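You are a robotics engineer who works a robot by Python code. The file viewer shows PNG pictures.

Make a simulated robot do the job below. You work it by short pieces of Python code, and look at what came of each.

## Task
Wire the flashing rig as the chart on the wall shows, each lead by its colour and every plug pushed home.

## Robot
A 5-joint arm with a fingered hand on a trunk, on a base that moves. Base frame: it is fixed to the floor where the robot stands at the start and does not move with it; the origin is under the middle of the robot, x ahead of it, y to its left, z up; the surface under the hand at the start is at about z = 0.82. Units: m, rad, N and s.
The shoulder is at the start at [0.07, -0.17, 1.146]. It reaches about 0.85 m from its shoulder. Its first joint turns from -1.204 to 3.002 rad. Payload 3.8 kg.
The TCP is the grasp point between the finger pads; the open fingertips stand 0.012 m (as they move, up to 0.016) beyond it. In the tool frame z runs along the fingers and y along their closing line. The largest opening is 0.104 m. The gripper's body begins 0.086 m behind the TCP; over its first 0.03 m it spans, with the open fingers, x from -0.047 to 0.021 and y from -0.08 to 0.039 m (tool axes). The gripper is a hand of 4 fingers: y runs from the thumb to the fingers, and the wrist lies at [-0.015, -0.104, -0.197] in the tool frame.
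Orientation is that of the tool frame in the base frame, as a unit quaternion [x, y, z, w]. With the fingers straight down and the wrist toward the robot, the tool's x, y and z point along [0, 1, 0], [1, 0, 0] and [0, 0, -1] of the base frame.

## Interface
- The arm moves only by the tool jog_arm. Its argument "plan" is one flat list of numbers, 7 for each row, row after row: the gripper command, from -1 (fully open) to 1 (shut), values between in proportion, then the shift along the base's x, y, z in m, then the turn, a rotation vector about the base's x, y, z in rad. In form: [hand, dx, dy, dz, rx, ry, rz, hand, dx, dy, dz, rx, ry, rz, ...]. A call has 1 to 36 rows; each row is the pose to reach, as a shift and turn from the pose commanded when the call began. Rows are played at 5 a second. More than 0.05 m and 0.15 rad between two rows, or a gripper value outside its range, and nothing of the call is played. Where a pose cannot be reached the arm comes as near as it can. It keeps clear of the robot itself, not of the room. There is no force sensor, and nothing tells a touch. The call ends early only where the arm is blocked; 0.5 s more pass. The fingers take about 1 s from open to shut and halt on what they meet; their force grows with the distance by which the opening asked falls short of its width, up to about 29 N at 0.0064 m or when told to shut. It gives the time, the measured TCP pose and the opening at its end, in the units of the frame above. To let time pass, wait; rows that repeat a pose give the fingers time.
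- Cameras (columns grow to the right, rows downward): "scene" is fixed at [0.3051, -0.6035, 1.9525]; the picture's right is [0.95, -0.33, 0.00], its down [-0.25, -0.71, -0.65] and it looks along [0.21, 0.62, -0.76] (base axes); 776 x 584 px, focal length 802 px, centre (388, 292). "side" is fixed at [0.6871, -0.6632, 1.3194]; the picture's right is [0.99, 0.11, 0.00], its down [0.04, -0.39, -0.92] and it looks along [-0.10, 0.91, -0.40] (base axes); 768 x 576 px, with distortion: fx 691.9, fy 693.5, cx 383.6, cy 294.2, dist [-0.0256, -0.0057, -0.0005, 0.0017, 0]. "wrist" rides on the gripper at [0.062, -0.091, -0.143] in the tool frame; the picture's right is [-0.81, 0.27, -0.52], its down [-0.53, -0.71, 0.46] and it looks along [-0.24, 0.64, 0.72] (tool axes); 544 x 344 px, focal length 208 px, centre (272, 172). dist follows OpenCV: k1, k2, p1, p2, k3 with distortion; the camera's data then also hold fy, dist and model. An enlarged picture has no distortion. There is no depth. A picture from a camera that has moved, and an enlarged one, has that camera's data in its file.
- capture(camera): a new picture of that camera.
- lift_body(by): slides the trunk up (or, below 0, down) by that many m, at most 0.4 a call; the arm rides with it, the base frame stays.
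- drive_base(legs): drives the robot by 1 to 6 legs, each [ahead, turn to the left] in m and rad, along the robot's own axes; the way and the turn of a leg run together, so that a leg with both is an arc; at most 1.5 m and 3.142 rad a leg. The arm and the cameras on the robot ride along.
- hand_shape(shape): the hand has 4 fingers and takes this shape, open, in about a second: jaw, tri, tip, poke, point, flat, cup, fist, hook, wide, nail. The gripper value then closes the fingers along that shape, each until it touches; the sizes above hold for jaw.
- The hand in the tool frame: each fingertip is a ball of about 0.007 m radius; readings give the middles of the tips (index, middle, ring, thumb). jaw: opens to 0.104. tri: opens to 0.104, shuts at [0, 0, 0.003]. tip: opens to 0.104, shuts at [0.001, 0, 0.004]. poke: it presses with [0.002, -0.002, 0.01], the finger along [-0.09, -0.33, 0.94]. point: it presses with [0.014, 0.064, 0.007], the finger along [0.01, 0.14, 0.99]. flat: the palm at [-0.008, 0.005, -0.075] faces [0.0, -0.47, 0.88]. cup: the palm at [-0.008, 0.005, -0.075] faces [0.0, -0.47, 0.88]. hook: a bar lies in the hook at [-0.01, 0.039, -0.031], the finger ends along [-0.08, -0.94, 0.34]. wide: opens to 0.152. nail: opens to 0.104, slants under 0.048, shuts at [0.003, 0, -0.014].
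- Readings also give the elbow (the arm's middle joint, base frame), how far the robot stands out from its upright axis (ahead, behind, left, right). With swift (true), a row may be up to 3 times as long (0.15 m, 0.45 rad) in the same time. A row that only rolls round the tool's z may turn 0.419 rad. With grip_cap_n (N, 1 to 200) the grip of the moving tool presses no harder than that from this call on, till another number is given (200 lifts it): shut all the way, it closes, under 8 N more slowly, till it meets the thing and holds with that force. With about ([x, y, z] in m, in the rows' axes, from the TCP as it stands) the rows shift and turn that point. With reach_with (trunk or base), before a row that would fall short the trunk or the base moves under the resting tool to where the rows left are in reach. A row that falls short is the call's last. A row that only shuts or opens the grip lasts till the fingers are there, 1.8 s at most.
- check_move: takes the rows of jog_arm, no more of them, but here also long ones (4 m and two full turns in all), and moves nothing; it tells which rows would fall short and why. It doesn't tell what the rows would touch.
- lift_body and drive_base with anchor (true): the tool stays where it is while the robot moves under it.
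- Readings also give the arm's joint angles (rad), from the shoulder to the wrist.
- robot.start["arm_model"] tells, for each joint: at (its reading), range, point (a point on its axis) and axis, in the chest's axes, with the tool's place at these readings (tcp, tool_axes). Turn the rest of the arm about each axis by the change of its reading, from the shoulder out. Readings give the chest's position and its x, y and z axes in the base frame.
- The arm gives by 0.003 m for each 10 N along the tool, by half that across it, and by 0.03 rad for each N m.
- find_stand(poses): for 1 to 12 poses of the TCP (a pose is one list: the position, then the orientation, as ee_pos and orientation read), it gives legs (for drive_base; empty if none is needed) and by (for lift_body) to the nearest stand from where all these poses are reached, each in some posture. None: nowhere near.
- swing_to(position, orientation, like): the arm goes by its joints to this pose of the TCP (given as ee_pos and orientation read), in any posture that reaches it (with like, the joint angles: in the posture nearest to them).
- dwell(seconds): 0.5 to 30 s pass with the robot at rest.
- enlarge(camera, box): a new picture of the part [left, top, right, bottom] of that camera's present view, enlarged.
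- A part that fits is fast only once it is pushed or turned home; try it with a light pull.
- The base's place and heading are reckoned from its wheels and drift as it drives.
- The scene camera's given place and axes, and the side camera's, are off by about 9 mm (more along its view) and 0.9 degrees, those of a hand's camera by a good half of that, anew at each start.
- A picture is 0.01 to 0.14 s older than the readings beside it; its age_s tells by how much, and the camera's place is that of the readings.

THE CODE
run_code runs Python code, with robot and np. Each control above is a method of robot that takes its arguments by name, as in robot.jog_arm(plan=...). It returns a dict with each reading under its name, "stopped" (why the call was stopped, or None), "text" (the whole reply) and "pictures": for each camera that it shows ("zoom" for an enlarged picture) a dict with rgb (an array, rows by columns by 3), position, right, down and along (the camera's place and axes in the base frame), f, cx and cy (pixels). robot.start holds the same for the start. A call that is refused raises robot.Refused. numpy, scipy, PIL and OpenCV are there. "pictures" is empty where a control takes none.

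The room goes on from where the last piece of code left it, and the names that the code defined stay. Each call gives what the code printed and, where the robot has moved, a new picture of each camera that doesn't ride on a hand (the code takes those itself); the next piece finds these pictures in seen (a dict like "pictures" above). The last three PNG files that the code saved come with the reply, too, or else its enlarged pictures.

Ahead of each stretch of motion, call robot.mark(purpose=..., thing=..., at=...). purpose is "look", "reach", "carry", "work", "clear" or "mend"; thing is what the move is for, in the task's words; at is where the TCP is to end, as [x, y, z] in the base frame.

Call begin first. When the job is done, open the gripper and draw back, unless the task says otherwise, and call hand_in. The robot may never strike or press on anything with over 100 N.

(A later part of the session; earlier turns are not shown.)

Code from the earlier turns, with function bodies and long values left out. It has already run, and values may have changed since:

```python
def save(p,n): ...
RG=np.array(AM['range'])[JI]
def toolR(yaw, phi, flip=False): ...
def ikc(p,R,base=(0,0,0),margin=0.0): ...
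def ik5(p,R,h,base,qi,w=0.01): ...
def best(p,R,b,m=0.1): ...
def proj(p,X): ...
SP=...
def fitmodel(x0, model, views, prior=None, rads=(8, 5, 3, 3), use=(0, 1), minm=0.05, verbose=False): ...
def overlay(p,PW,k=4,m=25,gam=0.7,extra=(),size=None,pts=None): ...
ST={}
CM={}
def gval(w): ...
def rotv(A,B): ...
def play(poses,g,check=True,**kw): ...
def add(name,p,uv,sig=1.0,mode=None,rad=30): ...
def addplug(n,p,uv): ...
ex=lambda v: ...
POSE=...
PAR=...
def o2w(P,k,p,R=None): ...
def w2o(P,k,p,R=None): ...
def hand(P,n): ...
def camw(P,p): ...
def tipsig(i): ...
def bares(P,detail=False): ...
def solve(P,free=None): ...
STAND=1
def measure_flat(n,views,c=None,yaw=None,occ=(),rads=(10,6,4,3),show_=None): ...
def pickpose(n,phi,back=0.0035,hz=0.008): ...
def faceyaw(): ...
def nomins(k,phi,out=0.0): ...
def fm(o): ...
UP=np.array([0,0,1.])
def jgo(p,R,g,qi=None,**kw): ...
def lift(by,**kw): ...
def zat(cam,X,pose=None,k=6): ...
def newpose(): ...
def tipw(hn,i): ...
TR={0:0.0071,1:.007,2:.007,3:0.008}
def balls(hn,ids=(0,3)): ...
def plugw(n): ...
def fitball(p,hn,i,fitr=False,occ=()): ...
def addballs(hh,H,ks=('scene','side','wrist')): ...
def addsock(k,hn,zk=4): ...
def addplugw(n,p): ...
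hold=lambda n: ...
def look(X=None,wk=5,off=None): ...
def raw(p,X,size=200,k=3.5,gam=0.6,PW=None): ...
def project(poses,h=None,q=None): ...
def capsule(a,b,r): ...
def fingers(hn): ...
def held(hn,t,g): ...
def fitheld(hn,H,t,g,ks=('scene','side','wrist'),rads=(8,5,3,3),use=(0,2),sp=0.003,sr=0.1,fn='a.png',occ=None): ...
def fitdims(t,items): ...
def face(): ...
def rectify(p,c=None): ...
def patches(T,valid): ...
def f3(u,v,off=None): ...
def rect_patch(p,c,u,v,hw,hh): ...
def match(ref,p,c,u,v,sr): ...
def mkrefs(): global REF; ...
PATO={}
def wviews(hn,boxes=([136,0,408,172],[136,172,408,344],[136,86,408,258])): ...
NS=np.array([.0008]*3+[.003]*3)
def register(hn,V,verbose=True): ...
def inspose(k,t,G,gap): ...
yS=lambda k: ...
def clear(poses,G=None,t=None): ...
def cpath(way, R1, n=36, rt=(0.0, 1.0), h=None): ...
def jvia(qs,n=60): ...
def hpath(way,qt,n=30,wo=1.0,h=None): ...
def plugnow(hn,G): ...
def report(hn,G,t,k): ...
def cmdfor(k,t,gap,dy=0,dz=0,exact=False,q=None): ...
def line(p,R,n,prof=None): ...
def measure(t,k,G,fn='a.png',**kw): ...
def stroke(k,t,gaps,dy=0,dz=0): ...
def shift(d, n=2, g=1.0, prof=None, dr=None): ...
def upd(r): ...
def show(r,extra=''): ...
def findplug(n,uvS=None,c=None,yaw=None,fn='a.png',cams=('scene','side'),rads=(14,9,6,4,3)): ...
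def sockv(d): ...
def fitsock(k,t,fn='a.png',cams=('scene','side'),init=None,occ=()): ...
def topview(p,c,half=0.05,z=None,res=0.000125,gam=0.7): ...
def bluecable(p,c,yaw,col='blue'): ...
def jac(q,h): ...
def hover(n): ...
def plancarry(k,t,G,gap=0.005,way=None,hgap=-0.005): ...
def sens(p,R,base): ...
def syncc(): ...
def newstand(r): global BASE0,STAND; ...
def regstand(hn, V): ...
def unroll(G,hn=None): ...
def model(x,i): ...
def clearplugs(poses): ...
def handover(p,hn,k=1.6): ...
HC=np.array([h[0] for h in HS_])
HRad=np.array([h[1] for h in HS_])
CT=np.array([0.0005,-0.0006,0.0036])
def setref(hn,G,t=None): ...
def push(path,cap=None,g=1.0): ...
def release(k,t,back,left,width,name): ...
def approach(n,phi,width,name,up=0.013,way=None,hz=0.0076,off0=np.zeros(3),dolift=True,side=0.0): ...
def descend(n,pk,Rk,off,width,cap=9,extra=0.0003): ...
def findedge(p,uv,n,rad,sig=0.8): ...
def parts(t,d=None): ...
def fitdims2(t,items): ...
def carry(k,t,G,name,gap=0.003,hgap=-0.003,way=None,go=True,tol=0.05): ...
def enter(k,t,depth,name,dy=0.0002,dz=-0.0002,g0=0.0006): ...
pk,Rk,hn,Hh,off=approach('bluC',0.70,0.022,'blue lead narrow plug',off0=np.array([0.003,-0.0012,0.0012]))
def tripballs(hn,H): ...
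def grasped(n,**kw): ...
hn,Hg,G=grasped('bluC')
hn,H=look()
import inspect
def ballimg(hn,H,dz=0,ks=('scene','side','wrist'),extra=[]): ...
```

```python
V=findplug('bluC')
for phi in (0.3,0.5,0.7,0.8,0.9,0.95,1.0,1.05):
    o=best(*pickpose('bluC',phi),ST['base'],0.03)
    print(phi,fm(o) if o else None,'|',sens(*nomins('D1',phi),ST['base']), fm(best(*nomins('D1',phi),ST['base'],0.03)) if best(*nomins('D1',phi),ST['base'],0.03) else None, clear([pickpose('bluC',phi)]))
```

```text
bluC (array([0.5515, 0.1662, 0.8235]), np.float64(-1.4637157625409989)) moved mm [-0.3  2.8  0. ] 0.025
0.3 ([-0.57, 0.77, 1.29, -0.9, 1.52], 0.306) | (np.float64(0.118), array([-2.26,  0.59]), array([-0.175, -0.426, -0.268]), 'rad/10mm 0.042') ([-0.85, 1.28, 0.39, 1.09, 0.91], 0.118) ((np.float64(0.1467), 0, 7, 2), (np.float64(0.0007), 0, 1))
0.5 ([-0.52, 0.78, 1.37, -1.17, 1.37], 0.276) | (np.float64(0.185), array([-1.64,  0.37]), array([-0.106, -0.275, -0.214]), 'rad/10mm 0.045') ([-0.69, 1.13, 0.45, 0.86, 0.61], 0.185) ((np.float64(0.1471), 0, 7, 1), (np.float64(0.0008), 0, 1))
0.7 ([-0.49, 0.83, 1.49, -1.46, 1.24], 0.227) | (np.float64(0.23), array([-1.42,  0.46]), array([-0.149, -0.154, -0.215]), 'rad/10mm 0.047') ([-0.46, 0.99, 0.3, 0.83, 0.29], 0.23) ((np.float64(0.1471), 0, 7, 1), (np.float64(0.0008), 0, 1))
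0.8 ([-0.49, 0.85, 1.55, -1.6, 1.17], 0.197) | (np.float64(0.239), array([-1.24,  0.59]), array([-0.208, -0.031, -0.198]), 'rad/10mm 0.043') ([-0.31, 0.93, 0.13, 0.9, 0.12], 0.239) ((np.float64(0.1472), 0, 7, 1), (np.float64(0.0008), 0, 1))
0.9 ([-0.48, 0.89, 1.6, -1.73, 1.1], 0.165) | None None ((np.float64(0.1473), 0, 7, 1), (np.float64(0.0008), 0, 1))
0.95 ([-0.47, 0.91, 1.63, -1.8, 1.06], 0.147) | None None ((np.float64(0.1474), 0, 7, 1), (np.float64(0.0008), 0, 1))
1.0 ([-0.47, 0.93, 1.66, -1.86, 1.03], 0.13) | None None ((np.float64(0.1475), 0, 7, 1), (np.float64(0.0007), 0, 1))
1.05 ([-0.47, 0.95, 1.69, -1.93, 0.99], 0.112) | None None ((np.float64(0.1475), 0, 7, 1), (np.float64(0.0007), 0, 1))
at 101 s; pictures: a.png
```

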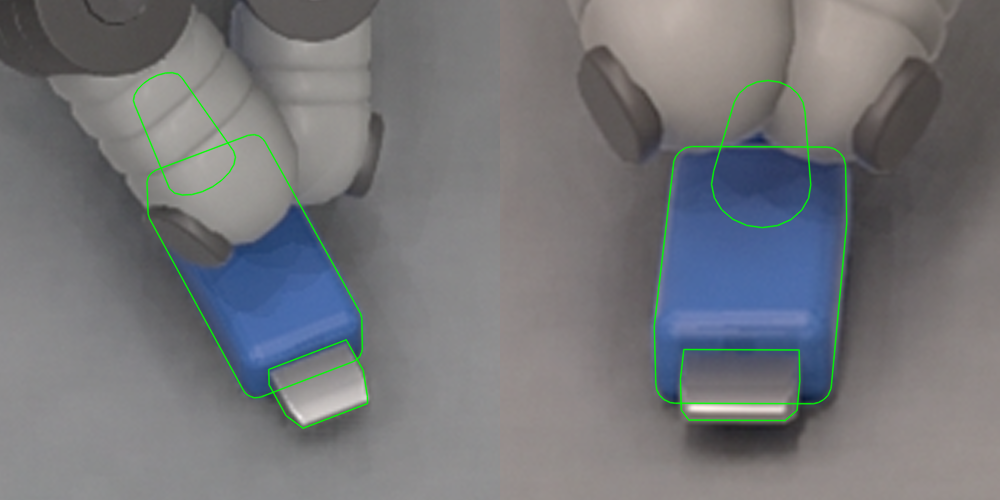

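```python
robot.mark(purpose="mend",thing="narrow blue plug",at=[float(x) for x in pickpose('bluC',0.7)[0]])
r=upd(robot.hand_shape(shape='nail'));print(r['text'])
CM['g']=-1
r=play(hold(2),[gval(0.05),gval(0.023)]);print(r['fingertips'],r['text'])
hn,H=look();H['V']=wviews(hn);register(hn,H['V']);Hn=H
print(POSE[hn]['tips'],POSE[hn]['gap'])
save(ballimg(hn,H,0,extra=plugw('bluC')),'a.png')
hp,hR=hand(PAR,hn);X=hp+hR@np.mean(np.array(POSE[hn]['tips'])[[0,3]],0)
save(np.hstack([raw(H[k],X,260,3) for k in('scene','side')]),'b.png')
```

```text
t: 101.5
ee_pos: [0.5504, 0.181, 0.8454]
orientation: [0.628, 0.695, -0.229, 0.264]
finger_gap: 0.0935
shape: nail
fingertips: [[-0.0001, 0.0541, 0.0044], [-0.0091, -0.004, -0.0474], [-0.0247, -0.0065, -0.0543], [0.0003, -0.0551, 0.0039]]
joint angles: [-0.478, 0.827, 0.0, 1.485, 0.0, -1.497, 1.239]
elbow: [0.3459, 0.067, 1.1637]
trunk travel left (down, up): [-0.832, 0.108]
robot x, y, heading: [-0.0635, 0.1538, 1.373]
stands out: [0.278, 0.272, 0.309, 0.658]
chest position: [-0.0607, 0.1573, 1.382]
chest axes: [[0.1908, 0.9816, 0.0], [-0.9816, 0.1908, 0.0003], [0.0003, -0.0001, 1.0]]
t 105.1 p [0.5504, 0.1811, 0.8454] gap 0.0237 q [-0.478  0.827  1.485 -1.497  1.239] h 0.2363 chest off [-0.8  0.4  0. ] stopped None err mm [ 1.6 -0.   1.6] rot [-0.0068 -0.0036 -0.0047]
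[[0.0021, 0.0197, -0.0143], [-0.0091, -0.004, -0.0474], [-0.0247, -0.0065, -0.0543], [0.0012, -0.019, -0.0146]] t: 105.1
ee_pos: [0.5504, 0.1811, 0.8454]
orientation: [0.628, 0.695, -0.229, 0.264]
finger_gap: 0.0237
shape: nail
fingertips: [[0.0021, 0.0197, -0.0143], [-0.0091, -0.004, -0.0474], [-0.0247, -0.0065, -0.0543], [0.0012, -0.019, -0.0146]]
joint angles: [-0.478, 0.827, 0.0, 1.485, 0.0, -1.497, 1.239]
elbow: [0.3459, 0.067, 1.1637]
joints allow a turn about the tool's z of: [0.0, 0.0]
trunk travel left (down, up): [-0.832, 0.108]
robot x, y, heading: [-0.0635, 0.1538, 1.373]
stands out: [0.278, 0.272, 0.309, 0.646]
chest position: [-0.0607, 0.1573, 1.382]
chest axes: [[0.1908, 0.9816, 0.0], [-0.9816, 0.1908, 0.0003], [0.0003, -0.0001, 1.0]]
register H35 5 u range 1645 2011 rms px 0.08 dp mm [ 0.39 -0.83 -0.68] dr [-0.0002  0.0015 -0.0023]
[[ 0.0021  0.0197 -0.0143]
 [-0.0091 -0.004  -0.0474]
 [-0.0247 -0.0065 -0.0543]
 [ 0.0012 -0.019  -0.0146]] 0.0237
at 105 s; pictures: scene, side, a.png, b.png
```

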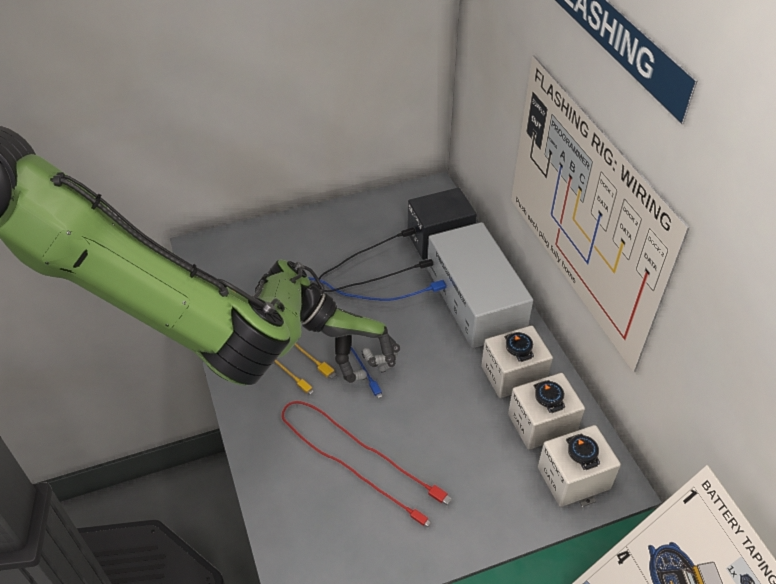

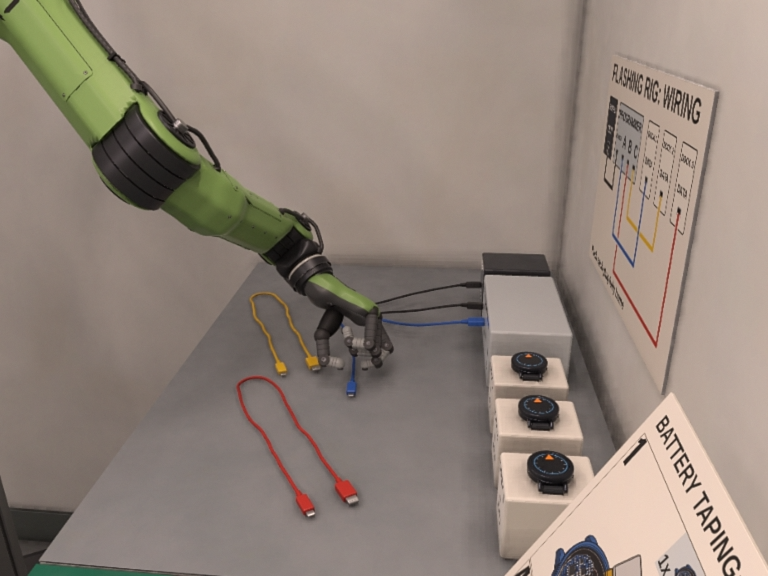

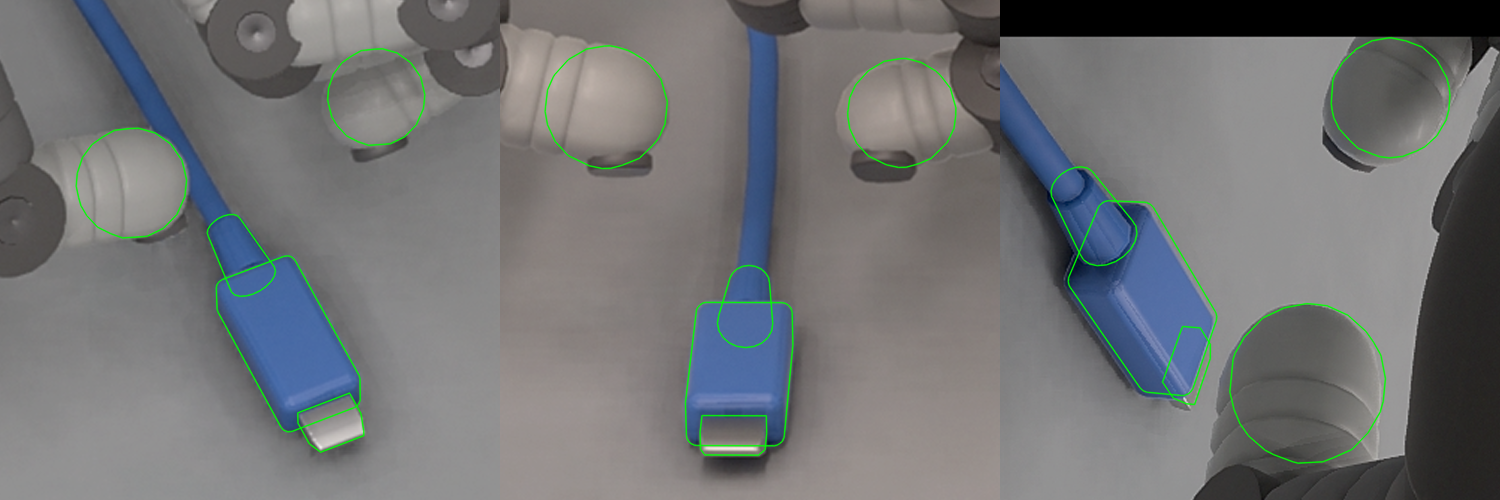

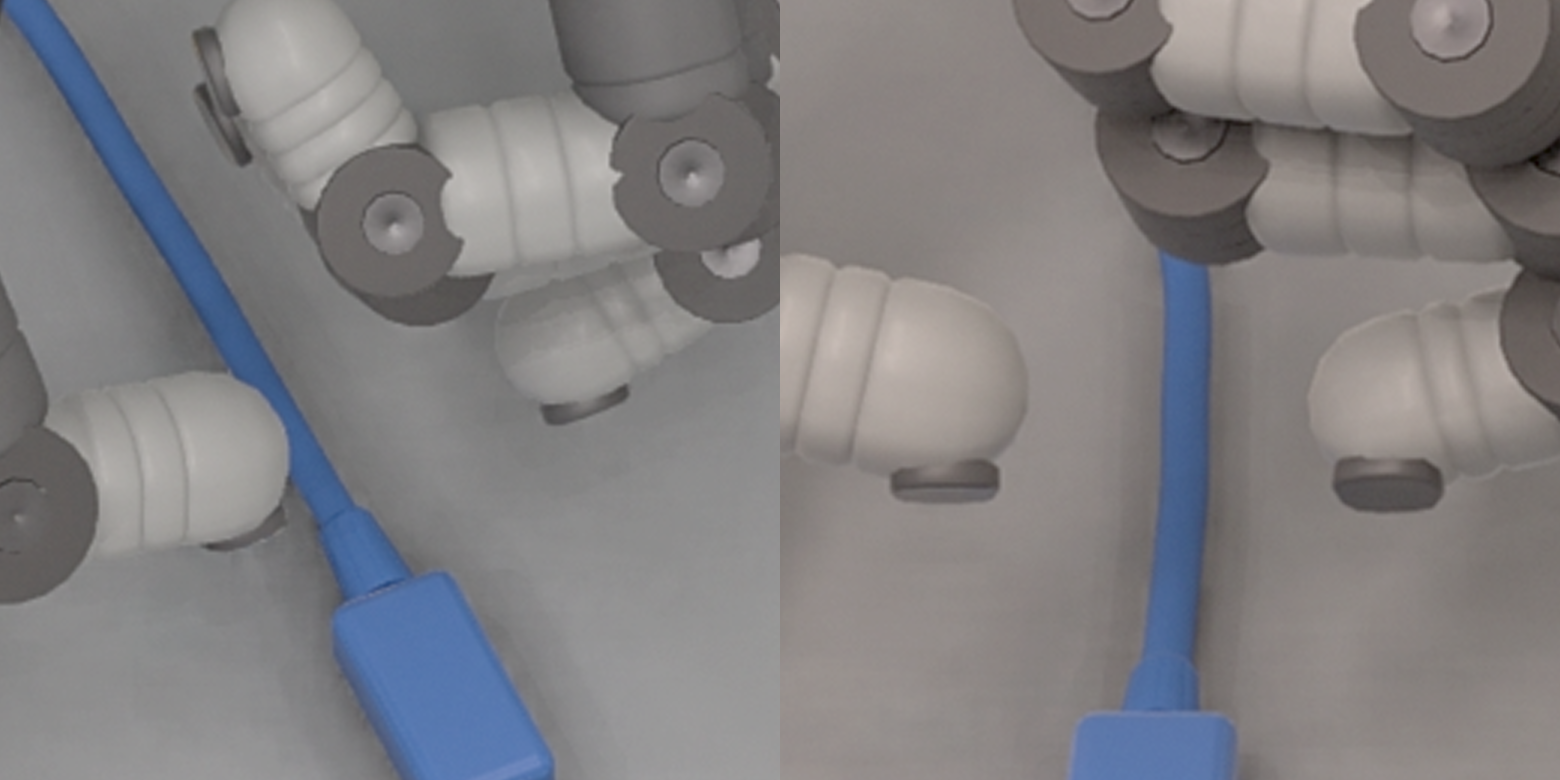

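```python
import cv2
def patch(v,X,n=260,s=3):
    C=camw(PAR,v);u=proj(C,X[None])[0] if proj(C,X[None]).ndim==2 else proj(C,X)
    M=np.array([[s,0,n*s/2-s*u[0]],[0,s,n*s/2-s*u[1]]],float)
    return cv2.warpAffine(v['rgb'],M,(n*s,n*s),flags=cv2.INTER_CUBIC),M,C
ims=[]
for k in ('scene','side'):
    row=[]
    for hn_,H_ in (('H32',Hh),('H33',Hg)):
        for i in (3,0):
            im,M,C=patch(H_[k],tipw(hn_,i),n=130,s=3)
            g=im.astype(float);g=np.clip((g-60)*1.8,0,255).astype(np.uint8).copy()
            cv2.drawMarker(g,(195,195),(255,0,0),cv2.MARKER_CROSS,14,1)
            P=proj(C,tipw(hn_,i)+TR[i]*SP);rr=np.linalg.norm(P-P.mean(0),axis=1).max()*3
            cv2.circle(g,(195,195),int(rr),(0,255,0),1)
            row.append(g)
    ims.append(np.hstack(row))
save(np.vstack(ims),'a.png')
```

```text
at 105 s; pictures: a.png
```

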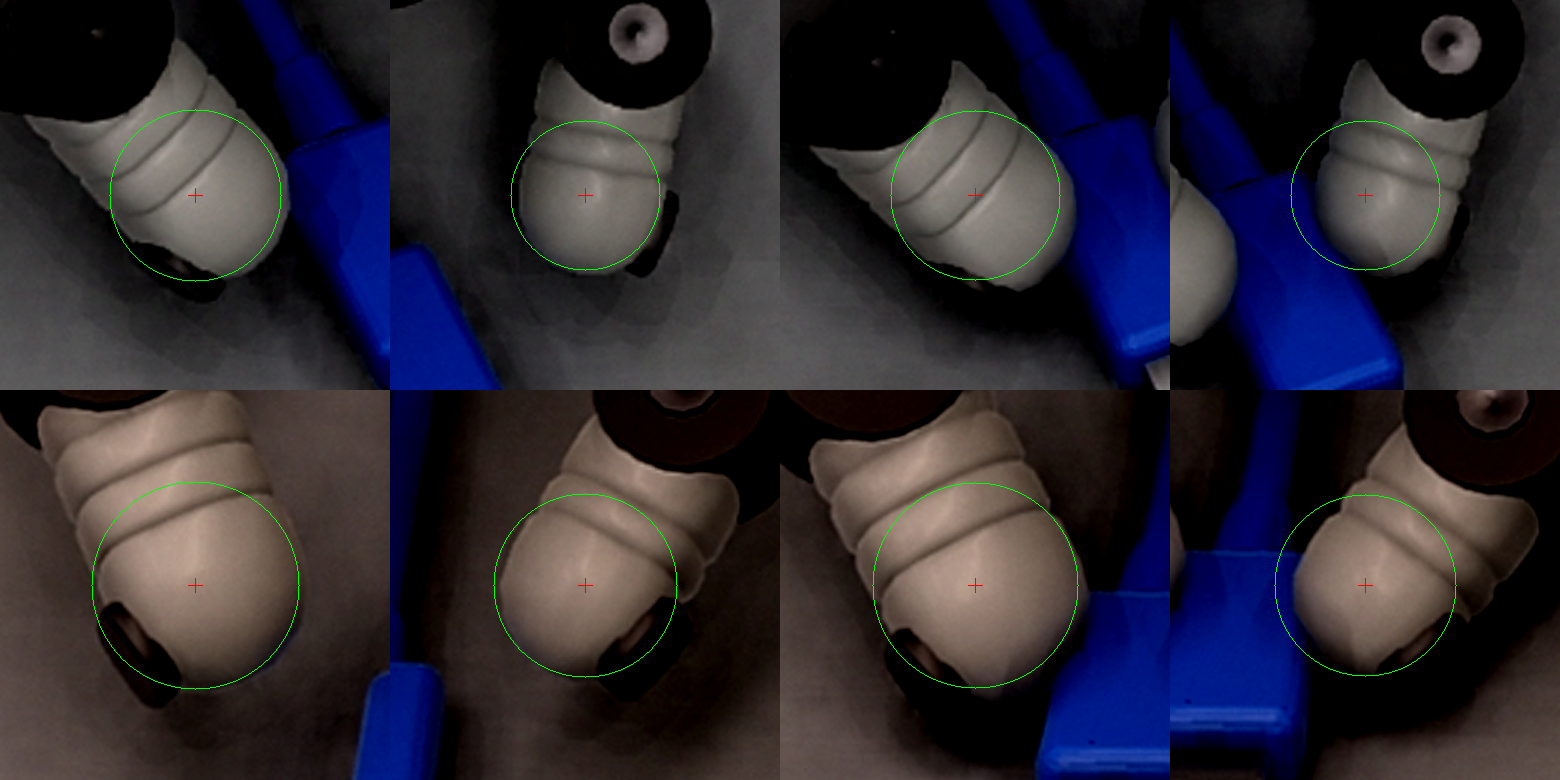

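```python
print(np.c_[HC,HRad].round(3));print(RG,ST['base'],ST['braw']);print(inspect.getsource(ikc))
def bs(s,dth=0):
    b=np.array(ST['base'],float).copy();b[0]+=s*np.cos(b[2]);b[1]+=s*np.sin(b[2]);b[2]+=dth;return b
for nm,fn in (('bluC',lambda f:pickpose('bluC',f)),('D1',lambda f:nomins('D1',f,-0.006)),('yelC',lambda f:pickpose('yelC',f)),('D2',lambda f:nomins('D2',f,-0.006)),('redC',lambda f:pickpose('redC',f)),('D3',lambda f:nomins('D3',f,-0.006))):
    print(nm)
    for s in (0.06,0,-0.06,-0.12,-0.18,-0.24,-0.30,-0.36):
        row=[]
        for f in (0.7,0.8,0.9,1.0):
            o=best(*fn(f),bs(s),0.03)
            row.append('%-44s'%(fm(o),) if o else ' '*44)
        print('%5.2f'%s,*row)
save(np.hstack([zat('scene',hand(PAR,hn)[0]+hand(PAR,hn)[1]@[0.03,-0.07,-0.1])['rgb'],]),'a.png')
```

```text
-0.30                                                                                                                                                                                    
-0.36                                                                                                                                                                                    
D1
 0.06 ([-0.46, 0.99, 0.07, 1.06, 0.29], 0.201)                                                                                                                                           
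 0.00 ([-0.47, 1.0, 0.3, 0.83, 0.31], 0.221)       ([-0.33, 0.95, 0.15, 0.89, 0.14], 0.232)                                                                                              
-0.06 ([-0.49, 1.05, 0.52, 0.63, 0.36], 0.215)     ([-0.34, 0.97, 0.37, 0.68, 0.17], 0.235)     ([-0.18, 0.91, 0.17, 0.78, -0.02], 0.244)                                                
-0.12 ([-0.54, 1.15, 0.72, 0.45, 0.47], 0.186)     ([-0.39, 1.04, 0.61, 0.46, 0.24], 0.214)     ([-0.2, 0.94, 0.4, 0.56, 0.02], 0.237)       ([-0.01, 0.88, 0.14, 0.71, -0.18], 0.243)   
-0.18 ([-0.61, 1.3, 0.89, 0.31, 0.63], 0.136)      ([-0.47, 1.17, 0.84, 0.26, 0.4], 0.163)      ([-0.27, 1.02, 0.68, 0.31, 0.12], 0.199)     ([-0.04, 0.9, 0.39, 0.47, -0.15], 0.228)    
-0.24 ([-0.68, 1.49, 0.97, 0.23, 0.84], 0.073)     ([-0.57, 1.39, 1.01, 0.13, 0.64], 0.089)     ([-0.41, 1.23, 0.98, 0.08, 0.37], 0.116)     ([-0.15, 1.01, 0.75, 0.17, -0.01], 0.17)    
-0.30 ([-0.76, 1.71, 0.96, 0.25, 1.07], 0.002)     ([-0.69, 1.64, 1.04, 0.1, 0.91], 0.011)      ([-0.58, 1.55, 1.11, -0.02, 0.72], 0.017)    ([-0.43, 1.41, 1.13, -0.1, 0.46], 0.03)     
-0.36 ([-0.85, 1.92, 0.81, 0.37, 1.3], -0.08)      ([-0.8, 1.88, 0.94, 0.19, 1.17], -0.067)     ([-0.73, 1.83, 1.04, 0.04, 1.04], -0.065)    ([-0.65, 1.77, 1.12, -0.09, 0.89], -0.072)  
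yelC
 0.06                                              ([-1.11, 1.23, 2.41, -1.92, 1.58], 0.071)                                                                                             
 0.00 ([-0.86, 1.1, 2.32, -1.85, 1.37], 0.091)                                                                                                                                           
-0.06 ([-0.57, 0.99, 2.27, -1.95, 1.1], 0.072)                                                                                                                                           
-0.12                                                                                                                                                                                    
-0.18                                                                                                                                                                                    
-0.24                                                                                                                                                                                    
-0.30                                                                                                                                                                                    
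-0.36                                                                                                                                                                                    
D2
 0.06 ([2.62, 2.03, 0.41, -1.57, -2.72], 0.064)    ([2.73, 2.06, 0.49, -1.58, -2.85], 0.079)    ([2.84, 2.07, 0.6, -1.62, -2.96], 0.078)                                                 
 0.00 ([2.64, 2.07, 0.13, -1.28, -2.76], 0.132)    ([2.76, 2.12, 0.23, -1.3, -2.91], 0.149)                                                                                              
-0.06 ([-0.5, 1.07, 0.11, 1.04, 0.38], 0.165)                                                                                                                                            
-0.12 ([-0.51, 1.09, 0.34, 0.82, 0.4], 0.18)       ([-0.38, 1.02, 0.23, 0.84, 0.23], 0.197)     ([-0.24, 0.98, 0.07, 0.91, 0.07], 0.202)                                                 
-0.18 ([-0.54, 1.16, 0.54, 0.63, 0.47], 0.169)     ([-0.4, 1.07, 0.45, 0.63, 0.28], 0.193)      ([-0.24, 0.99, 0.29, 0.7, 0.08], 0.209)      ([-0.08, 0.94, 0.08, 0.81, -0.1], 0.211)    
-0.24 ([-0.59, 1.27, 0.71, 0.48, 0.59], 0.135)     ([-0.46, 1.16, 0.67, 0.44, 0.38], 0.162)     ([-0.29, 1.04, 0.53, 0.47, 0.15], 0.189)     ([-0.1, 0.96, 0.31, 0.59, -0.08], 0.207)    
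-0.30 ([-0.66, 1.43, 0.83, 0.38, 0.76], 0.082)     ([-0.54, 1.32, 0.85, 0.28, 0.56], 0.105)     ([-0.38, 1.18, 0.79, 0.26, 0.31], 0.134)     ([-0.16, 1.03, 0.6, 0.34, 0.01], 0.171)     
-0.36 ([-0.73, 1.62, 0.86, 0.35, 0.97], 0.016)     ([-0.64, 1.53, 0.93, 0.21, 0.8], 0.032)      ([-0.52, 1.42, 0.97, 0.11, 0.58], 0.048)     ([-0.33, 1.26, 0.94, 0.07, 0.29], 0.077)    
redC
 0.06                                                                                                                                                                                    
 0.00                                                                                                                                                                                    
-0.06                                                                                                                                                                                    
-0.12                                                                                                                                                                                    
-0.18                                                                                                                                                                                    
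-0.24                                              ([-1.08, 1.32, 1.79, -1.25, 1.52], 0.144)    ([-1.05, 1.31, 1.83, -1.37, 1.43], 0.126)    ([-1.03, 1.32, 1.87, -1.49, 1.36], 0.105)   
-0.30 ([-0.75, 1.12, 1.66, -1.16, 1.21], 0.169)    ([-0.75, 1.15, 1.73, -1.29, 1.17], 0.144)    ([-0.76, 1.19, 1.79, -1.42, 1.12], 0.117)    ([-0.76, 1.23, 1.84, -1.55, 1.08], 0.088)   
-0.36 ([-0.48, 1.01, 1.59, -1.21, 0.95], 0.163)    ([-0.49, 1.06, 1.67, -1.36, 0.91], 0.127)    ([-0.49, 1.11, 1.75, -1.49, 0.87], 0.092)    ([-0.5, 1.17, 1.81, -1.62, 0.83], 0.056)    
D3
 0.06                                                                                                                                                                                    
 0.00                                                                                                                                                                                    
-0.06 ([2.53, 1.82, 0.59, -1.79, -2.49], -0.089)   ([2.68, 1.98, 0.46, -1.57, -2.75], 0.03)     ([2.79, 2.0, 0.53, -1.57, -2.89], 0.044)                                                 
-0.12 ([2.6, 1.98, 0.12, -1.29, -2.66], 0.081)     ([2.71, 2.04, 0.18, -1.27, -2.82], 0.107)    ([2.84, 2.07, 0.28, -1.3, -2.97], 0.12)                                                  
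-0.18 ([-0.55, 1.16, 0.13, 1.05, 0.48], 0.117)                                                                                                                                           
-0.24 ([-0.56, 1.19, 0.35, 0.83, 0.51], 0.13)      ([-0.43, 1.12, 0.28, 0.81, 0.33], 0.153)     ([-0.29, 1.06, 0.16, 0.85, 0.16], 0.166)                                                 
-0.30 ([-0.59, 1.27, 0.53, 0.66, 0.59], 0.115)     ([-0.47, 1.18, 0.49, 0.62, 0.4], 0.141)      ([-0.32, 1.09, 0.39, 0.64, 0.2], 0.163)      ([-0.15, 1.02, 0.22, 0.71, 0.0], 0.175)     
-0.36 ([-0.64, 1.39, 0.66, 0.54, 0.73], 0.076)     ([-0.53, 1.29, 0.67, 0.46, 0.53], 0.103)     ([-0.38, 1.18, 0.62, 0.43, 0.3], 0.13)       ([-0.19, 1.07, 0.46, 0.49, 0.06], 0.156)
at 105 s; pictures: a.png
```

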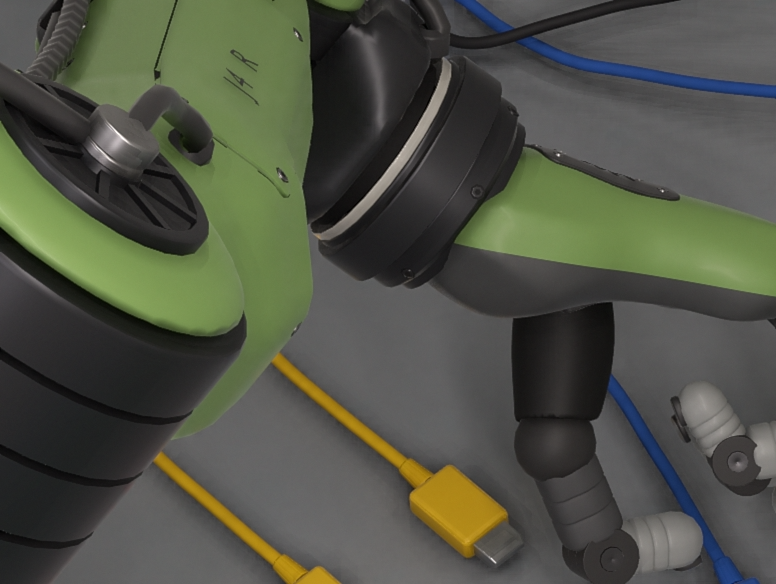

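```python
print(np.c_[HC,HRad].round(3));print(RG,ST['base'],ST['braw'])
for s in (0.06,0,-0.06,-0.12,-0.18):
    print('%5.2f'%s,*[(fm(o) if o else None) for o in [best(*pickpose('bluC',f),bs(s),0.03) for f in (0.7,0.8,0.9,1.0)]])
save(np.hstack([zat('side',hand(PAR,hn)[0]+hand(PAR,hn)[1]@[0.05,-0.08,-0.13])['rgb'],]),'a.png')
```

```text
[[ 0.001  0.014  0.003  0.008]
 [ 0.    -0.014  0.003  0.009]
 [ 0.003  0.024 -0.014  0.01 ]
 [ 0.    -0.027 -0.016  0.012]
 [ 0.004  0.03  -0.029  0.009]
 [ 0.004 -0.037 -0.048  0.012]
 [ 0.005 -0.03  -0.075  0.02 ]
 [-0.011  0.032 -0.026  0.01 ]
 [-0.009  0.003 -0.028  0.009]
 [-0.031  0.027 -0.038  0.01 ]
 [-0.028  0.    -0.044  0.009]
 [-0.025 -0.006 -0.06   0.008]
 [-0.033  0.026 -0.078  0.014]
 [ 0.008  0.027 -0.078  0.014]
 [-0.012 -0.01  -0.105  0.036]
 [-0.015 -0.05  -0.13   0.036]
 [-0.015 -0.075 -0.157  0.045]
 [-0.015 -0.104 -0.197  0.055]
 [ 0.062 -0.091 -0.143  0.025]
 [ 0.006  0.031 -0.047  0.009]
 [-0.011  0.031 -0.05   0.009]]
[[-1.1519  2.9671]
 [-0.4014  2.5656]
 [ 0.0349  2.5133]
 [-2.0071  2.0071]
 [-3.002   3.002 ]] (np.float64(-0.05967104), np.float64(0.15807792), np.float64(1.3788137524387956)) (np.float64(-0.06047104), np.float64(0.15847792), np.float64(1.3788137524387956))
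 0.06 ([-0.66, 0.84, 1.5, -1.36, 1.36], 0.242) ([-0.65, 0.85, 1.55, -1.49, 1.29], 0.218) ([-0.64, 0.88, 1.59, -1.62, 1.22], 0.191) ([-0.63, 0.91, 1.64, -1.75, 1.16], 0.162)
 0.00 ([-0.49, 0.83, 1.49, -1.46, 1.24], 0.227) ([-0.49, 0.85, 1.55, -1.6, 1.17], 0.197) ([-0.48, 0.89, 1.6, -1.73, 1.1], 0.165) ([-0.47, 0.93, 1.66, -1.86, 1.03], 0.13)
-0.06 ([-0.33, 0.83, 1.49, -1.57, 1.12], 0.197) ([-0.32, 0.87, 1.56, -1.72, 1.04], 0.16) ([-0.31, 0.91, 1.63, -1.86, 0.96], 0.119) None
-0.12 ([-0.16, 0.85, 1.51, -1.71, 0.99], 0.148) ([-0.13, 0.9, 1.59, -1.87, 0.89], 0.098) None None
-0.18 ([0.06, 0.89, 1.56, -1.9, 0.81], 0.06) None None None
at 105 s; pictures: a.png
```

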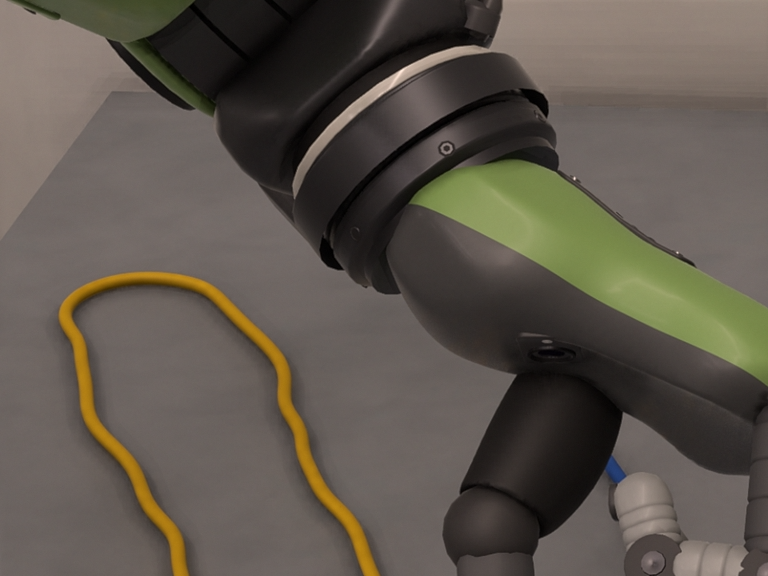

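```python
for s in (-0.10,-0.12,-0.14,-0.16): print(s,sens(*nomins('D1',0.95),bs(s)),fm(best(*nomins('D1',0.95,-0.01),bs(s),0.03)) if best(*nomins('D1',0.95,-0.01),bs(s),0.03) else None)
pk,Rk=pickpose('bluC',0.95,back=0.005,hz=0.0072);o=best(pk,Rk,ST['base'],0.03);dh=o['h']-ST['h'];print(fm(o),dh)
off0=np.array([.0022,-.001,.001])
ph=pk+(0.012-dh)*UP-off0;qt,e,er=ik5(ph,Rk,ST['h'],ST['base'],o['q'])
poses=hpath([],qt);print(len(poses),er,hpath.step,clear(poses),clearplugs(poses),clear([(pk,Rk)]),clearplugs([(pk,Rk)]))
robot.mark(purpose="mend",thing="narrow blue plug",at=pk.tolist())
r=upd(robot.hand_shape(shape='tip'));CM['g']=-1;print(r['fingertips'])
play(poses,np.linspace(-1,gval(0.022),len(poses)+1)[1:])
lift(dh)
hn,Hh,off=hover('bluC');print('to go',(pk-CM['p']-off)*1e3)
```

```text
-0.1 (np.float64(0.252), array([-1.15,  0.26]), array([-0.143,  0.015, -0.155]), 'rad/10mm 0.055') ([-0.11, 0.91, 0.21, 0.69, -0.08], 0.24)
-0.12 (np.float64(0.25), array([-1.25,  0.16]), array([-0.11 , -0.036, -0.171]), 'rad/10mm 0.061') ([-0.12, 0.91, 0.29, 0.62, -0.07], 0.237)
-0.14 (np.float64(0.246), array([-1.38,  0.05]), array([-0.07 , -0.099, -0.191]), 'rad/10mm 0.061') ([-0.13, 0.92, 0.38, 0.54, -0.06], 0.232)
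-0.16 (np.float64(0.239), array([-1.54, -0.09]), array([-0.019, -0.176, -0.214]), 'rad/10mm 0.055') ([-0.14, 0.94, 0.47, 0.46, -0.04], 0.222)
([-0.47, 0.91, 1.64, -1.8, 1.06], 0.146) -0.09078028104986643
5 [-0.0126 -0.0151  0.0036] 0.01368963545254398 ((np.float64(0.1486), 0, 7, 1), (np.float64(0.0233), 0, 1)) (0.1228, 0, 13, 'A') ((np.float64(0.1475), 0, 7, 1), (np.float64(-0.0), 0, 1)) (0.1094, 0, 13, 'A')
[[0.0005, 0.0569, 0.0019], [-0.0091, -0.004, -0.0474], [-0.0247, -0.0065, -0.0543], [0.0014, -0.056, 0.0015]]
t 107.6 p [0.5495, 0.1839, 0.9337] gap 0.03 q [-0.476  0.93   1.669 -1.847  1.059] h 0.2363 chest off [-0.7  0.5  0. ] stopped None err mm [ 2.  -1.   2.5] rot [-0.0032 -0.0054 -0.0003]
t 109.3 p [0.5487, 0.185, 0.8429] gap 0.0213 q [-0.476  0.932  1.672 -1.852  1.059] h 0.1427 chest off [-1.7 -1.1  0. ] stopped None err mm [1.2 0.1 2.5] rot [-0.0062 -0.0087 -0.0003]
register H36 6 u range 1533 2011 rms px 0.13 dp mm [1.54 0.1  0.19] dr [ 0.0006 -0.0002 -0.0005]
hand-cmd mm [2.7 0.2 2.7] [-0.0056 -0.009  -0.0007] [[-0.0003, 0.0178, 0.0039], [-0.0008, -0.0194, 0.0024]]
to go [ -0.4932  -1.2366 -13.6492]
at 109 s; pictures: scene, side, a.png
```

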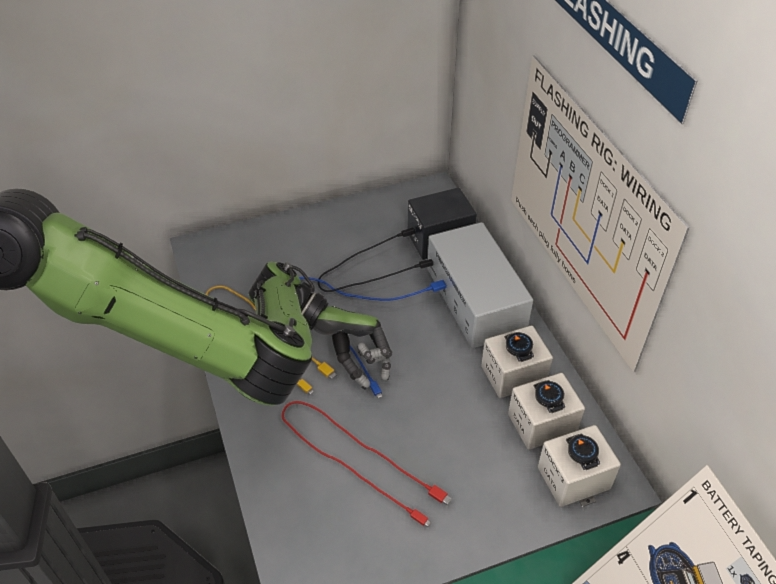

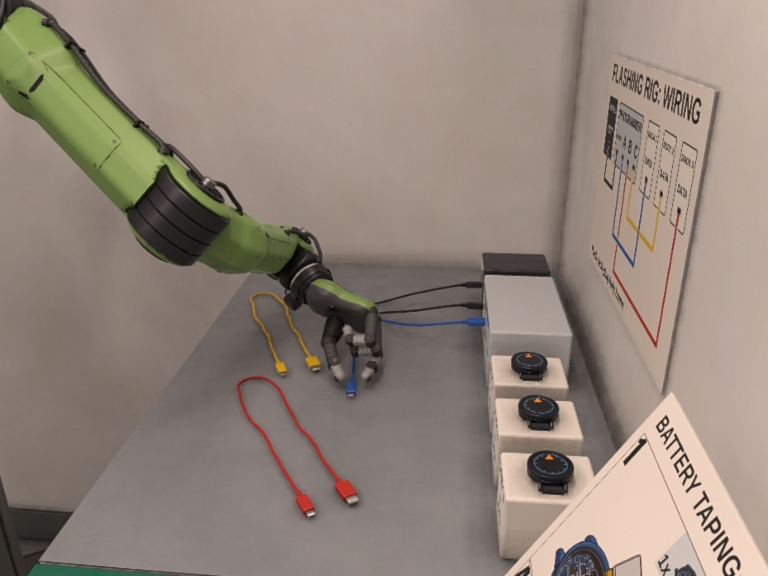

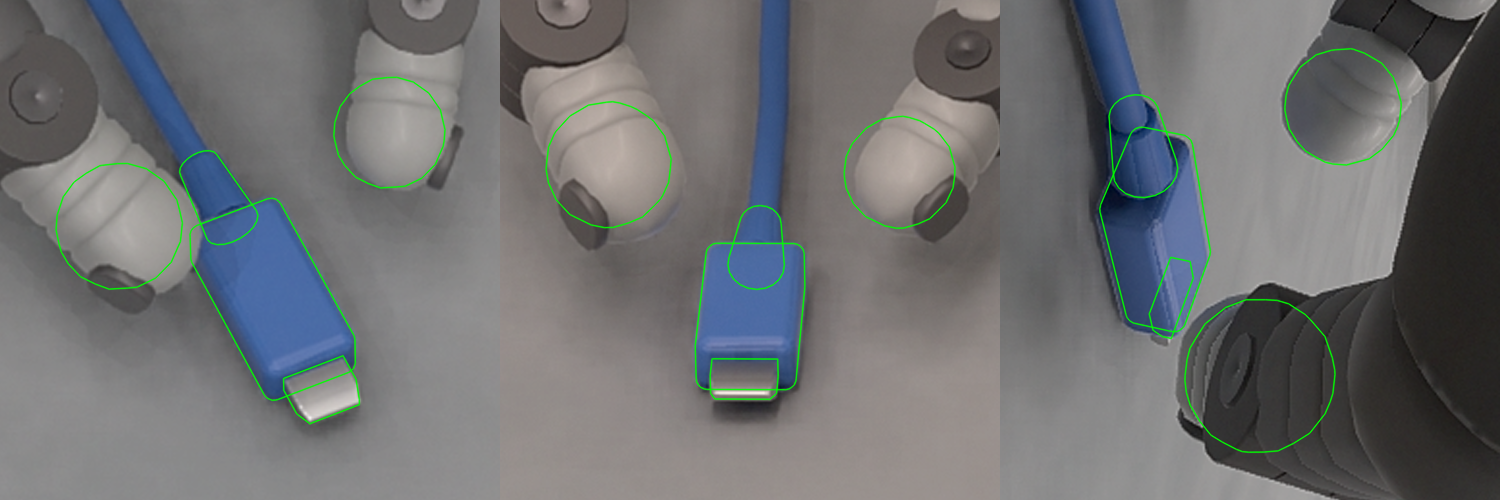

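```python
print(NS)
def reghover(hn,H,n,fn='a.png'):
    ob=PATO.get(hn,[]);x0=PAR['n'+hn].copy();PW=plugw(n);v=H['wrist']
    def Pp(x):
        P=dict(PAR);P['n'+hn]=x0+x;return P
    def prior(x):
        P=Pp(x);C={id(p):camw(P,p) for p,_,_,_ in ob}
        return np.r_[np.concatenate([(proj(C[id(p)],X)[0]-uv)/0.35 for p,X,uv,_ in ob]+[np.zeros(0)]),(x0+x)/NS]
    oc=fingers(hn)
    x=fitmodel(np.zeros(6),lambda x,i:(camw(Pp(x),v),PW,oc),[v],prior=prior,rads=(14,9,5,3,3),use=(0,2),minm=0.03,verbose=True)
    PAR['n'+hn]=x0+x;print('n',(PAR['n'+hn][:3]*1e3).round(2),PAR['n'+hn][3:].round(4))
    T=POSE[hn]['tips'];T[0][[0,2]]=[0.0006,0.004];T[3][[0,2]]=[0.0003,0.0033]
    hp,hR=w2o(PAR,STAND,*hand(PAR,hn));off=hp-CM['p'];print('hand-cmd mm',(off*1e3).round(1),rotv(hR,CM['R']).round(4))
    save(ballimg(hn,H,extra=PW),fn);return off
off=reghover(hn,Hh,'bluC');print('to go',(pk-CM['p']-off)*1e3)
```

```text
[0.0008 0.0008 0.0008 0.003  0.003  0.003 ]
n [(0, 0, 68), (0, 2, 19)] med 0.25
n [ 2.44 -0.07  0.17] [ 0.0016  0.     -0.    ]
hand-cmd mm [3.6 0.1 2.6] [-0.0045 -0.0087 -0.0003]
to go [ -1.4     -1.0638 -13.6361]
at 109 s; pictures: a.png
```

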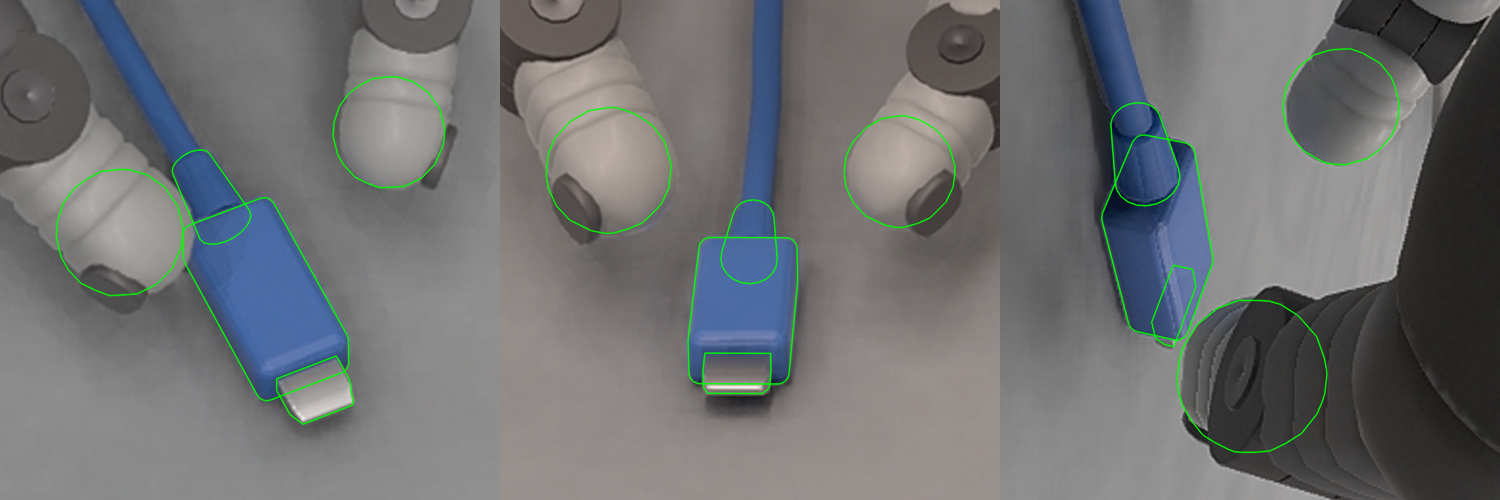

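```python
def touchdown(pk,Rk,off,width,extra=0.0012,dxy=(0,0)):
    tgt=pk-off-extra*UP+np.r_[dxy,0];ps=line(tgt,Rk,3,[0.4,0.82,1.0]);d=tgt-CM['p']
    ps=project([(np.r_[(CM['p']+d*a)[:2],p[2]],R) for (p,R),a in zip(ps,(0.6,1,1))]);print('res',project.er.round(4))
    return ps
ps=touchdown(pk,Rk,off,0.022,dxy=(-0.0003,0))
play(ps,[gval(0.022)]*3,grip_cap_n=4);print(ST['r']['fingertips'])
hn,H=look();H['V']=wviews(hn);register(hn,H['V']);T0=POSE[hn]['tips'].copy();Ht=H
o_=reghover(hn,H,'bluC');hp,hR=hand(PAR,hn)
print('z nominal',[(tipw(hn,i)[2]-PAR['z0'][0])*1e3 for i in (0,3)],'z read',[((hp+hR@T0[i])[2]-PAR['z0'][0])*1e3 for i in (0,3)])
save(np.hstack([raw(H[k],hp+hR@CT,240,3) for k in('scene','side')]),'b.png')
```

```text
res [ 0.0028  0.0034 -0.0009]
t 110.1 p [0.5471, 0.1829, 0.8298] gap 0.0213 q [-0.469  0.911  1.642 -1.812  1.059] h 0.1427 chest off [-1.6 -0.9  0. ] stopped None err mm [ 1.3 -0.9  4.2] rot [-0.0023 -0.0038  0.0008]
[[-0.0003, 0.0178, 0.0039], [-0.0097, -0.0035, -0.047], [-0.0256, -0.0069, -0.0556], [-0.001, -0.0174, 0.0031]]
register H37 6 u range 1533 2011 rms px 0.12 dp mm [ 1.45  0.54 -0.16] dr [-0.0012  0.001   0.0005]
n [(0, 0, 44), (0, 2, 21)] med 0.26
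n [ 2.56 -0.22 -0.7 ] [-0.002  -0.0025  0.0039]
hand-cmd mm [ 3.8 -1.1  3.5] [-0.0043 -0.0063  0.0047]
z nominal [np.float64(6.60602470775562), np.float64(7.165004254916618)] z read [np.float64(7.397087755113607), np.float64(8.339882143955535)]
at 110 s; pictures: scene, side, a.png, b.png
```

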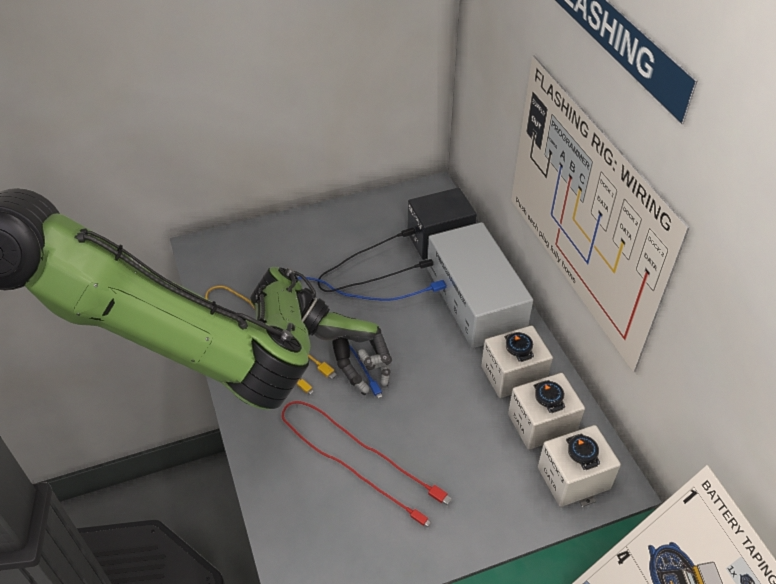

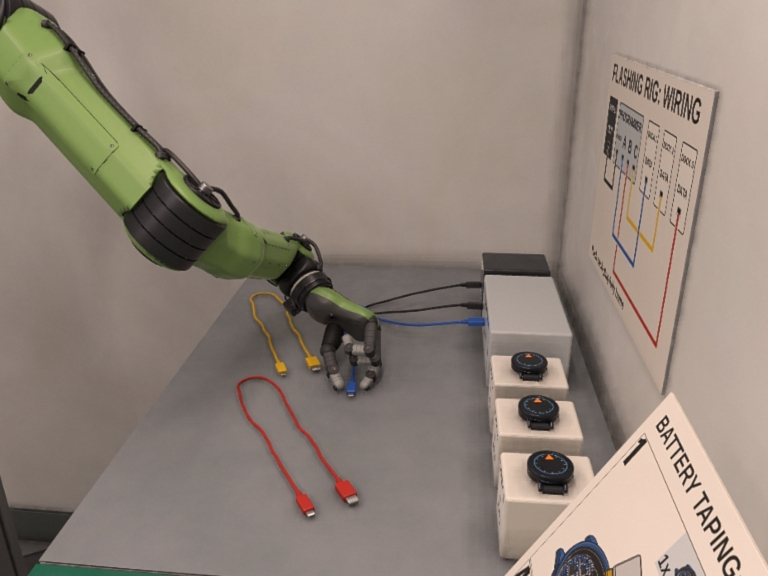

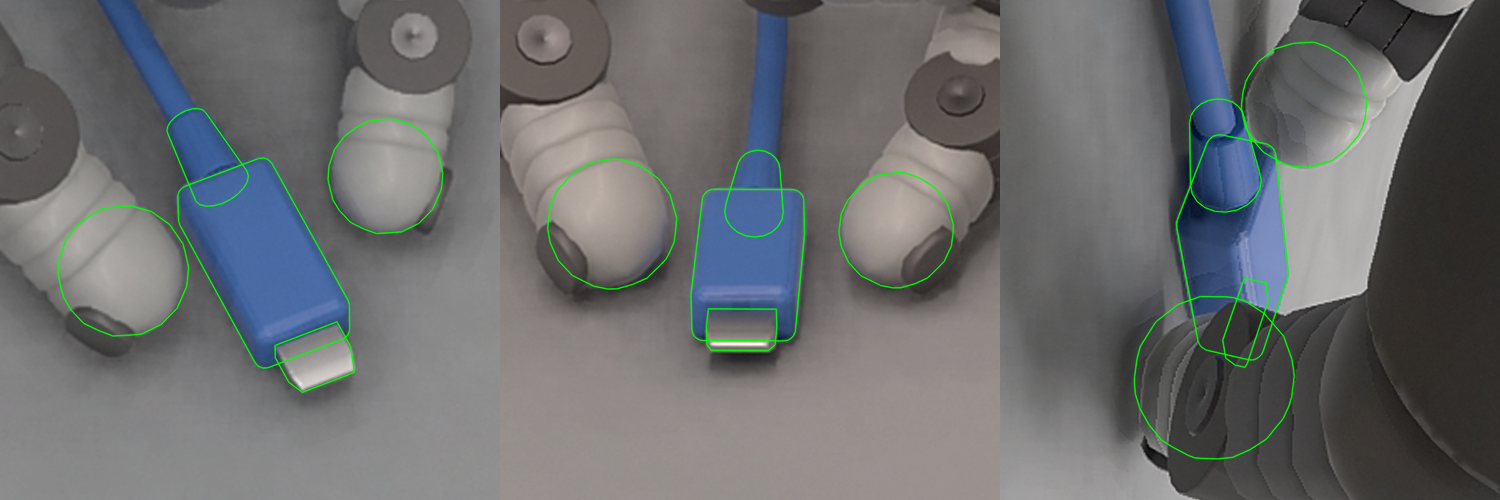

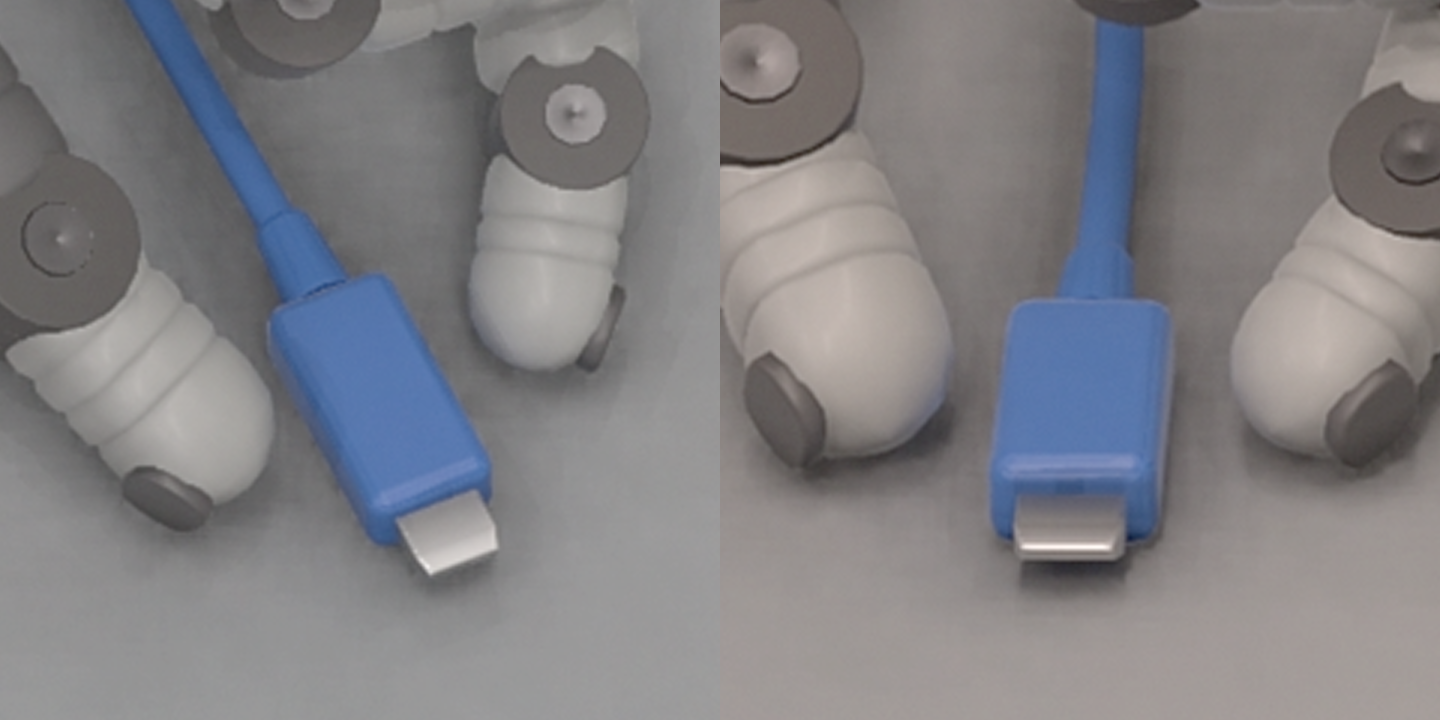

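```python
play(hold(2),[1.0,1.0],grip_cap_n=5);print(ST['r']['fingertips'])
hn,Hg,G=grasped('bluC');hp,hR=hand(PAR,hn)
print('z read',[(tipw(hn,i)[2]-PAR['z0'][0])*1e3 for i in (0,3)],POSE[hn]['tips'][[0,3]],POSE[hn]['gap'])
save(ballimg(hn,Hg),'c.png')
```

```text
t 111.0 p [0.5474, 0.1844, 0.8294] gap 0.0032 q [-0.471  0.913  1.644 -1.812  1.061] h 0.1427 chest off [-1.7 -0.8  0. ] stopped None err mm [1.6 0.6 3.8] rot [-0.0041 -0.0045  0.0027]
[[-0.0011, 0.013, 0.0051], [-0.0097, -0.0035, -0.047], [-0.0256, -0.0069, -0.0556], [-0.0004, -0.0122, 0.0045]]
register H38 6 u range 1533 2011 rms px 0.12 dp mm [ 1.22 -0.25  0.84] dr [ 0.0014 -0.0016 -0.0013]
n [(0, 0, 34), (0, 2, 22), (1, 0, 40), (1, 2, 16), (2, 0, 22), (2, 2, 21)] med 0.25
delta mm [ 0.05  2.24 -0.07] rad [-0.002 -0.003  0.017] sd [0.12 0.04 0.07] [0.015 0.004 0.003]
plug world rpy [-0.002 -0.003 -1.447] front [0.5551 0.1538 0.8235] pinch in plug [-18.2  -3.1   4.3]
plug height 3.769449103058542
z read [np.float64(8.463788852598796), np.float64(8.175103642321101)] [[-0.0011  0.013   0.0051]
 [-0.0004 -0.0122  0.0045]] 0.0032
at 111 s; pictures: scene, side, a.png, b.png, c.png
```

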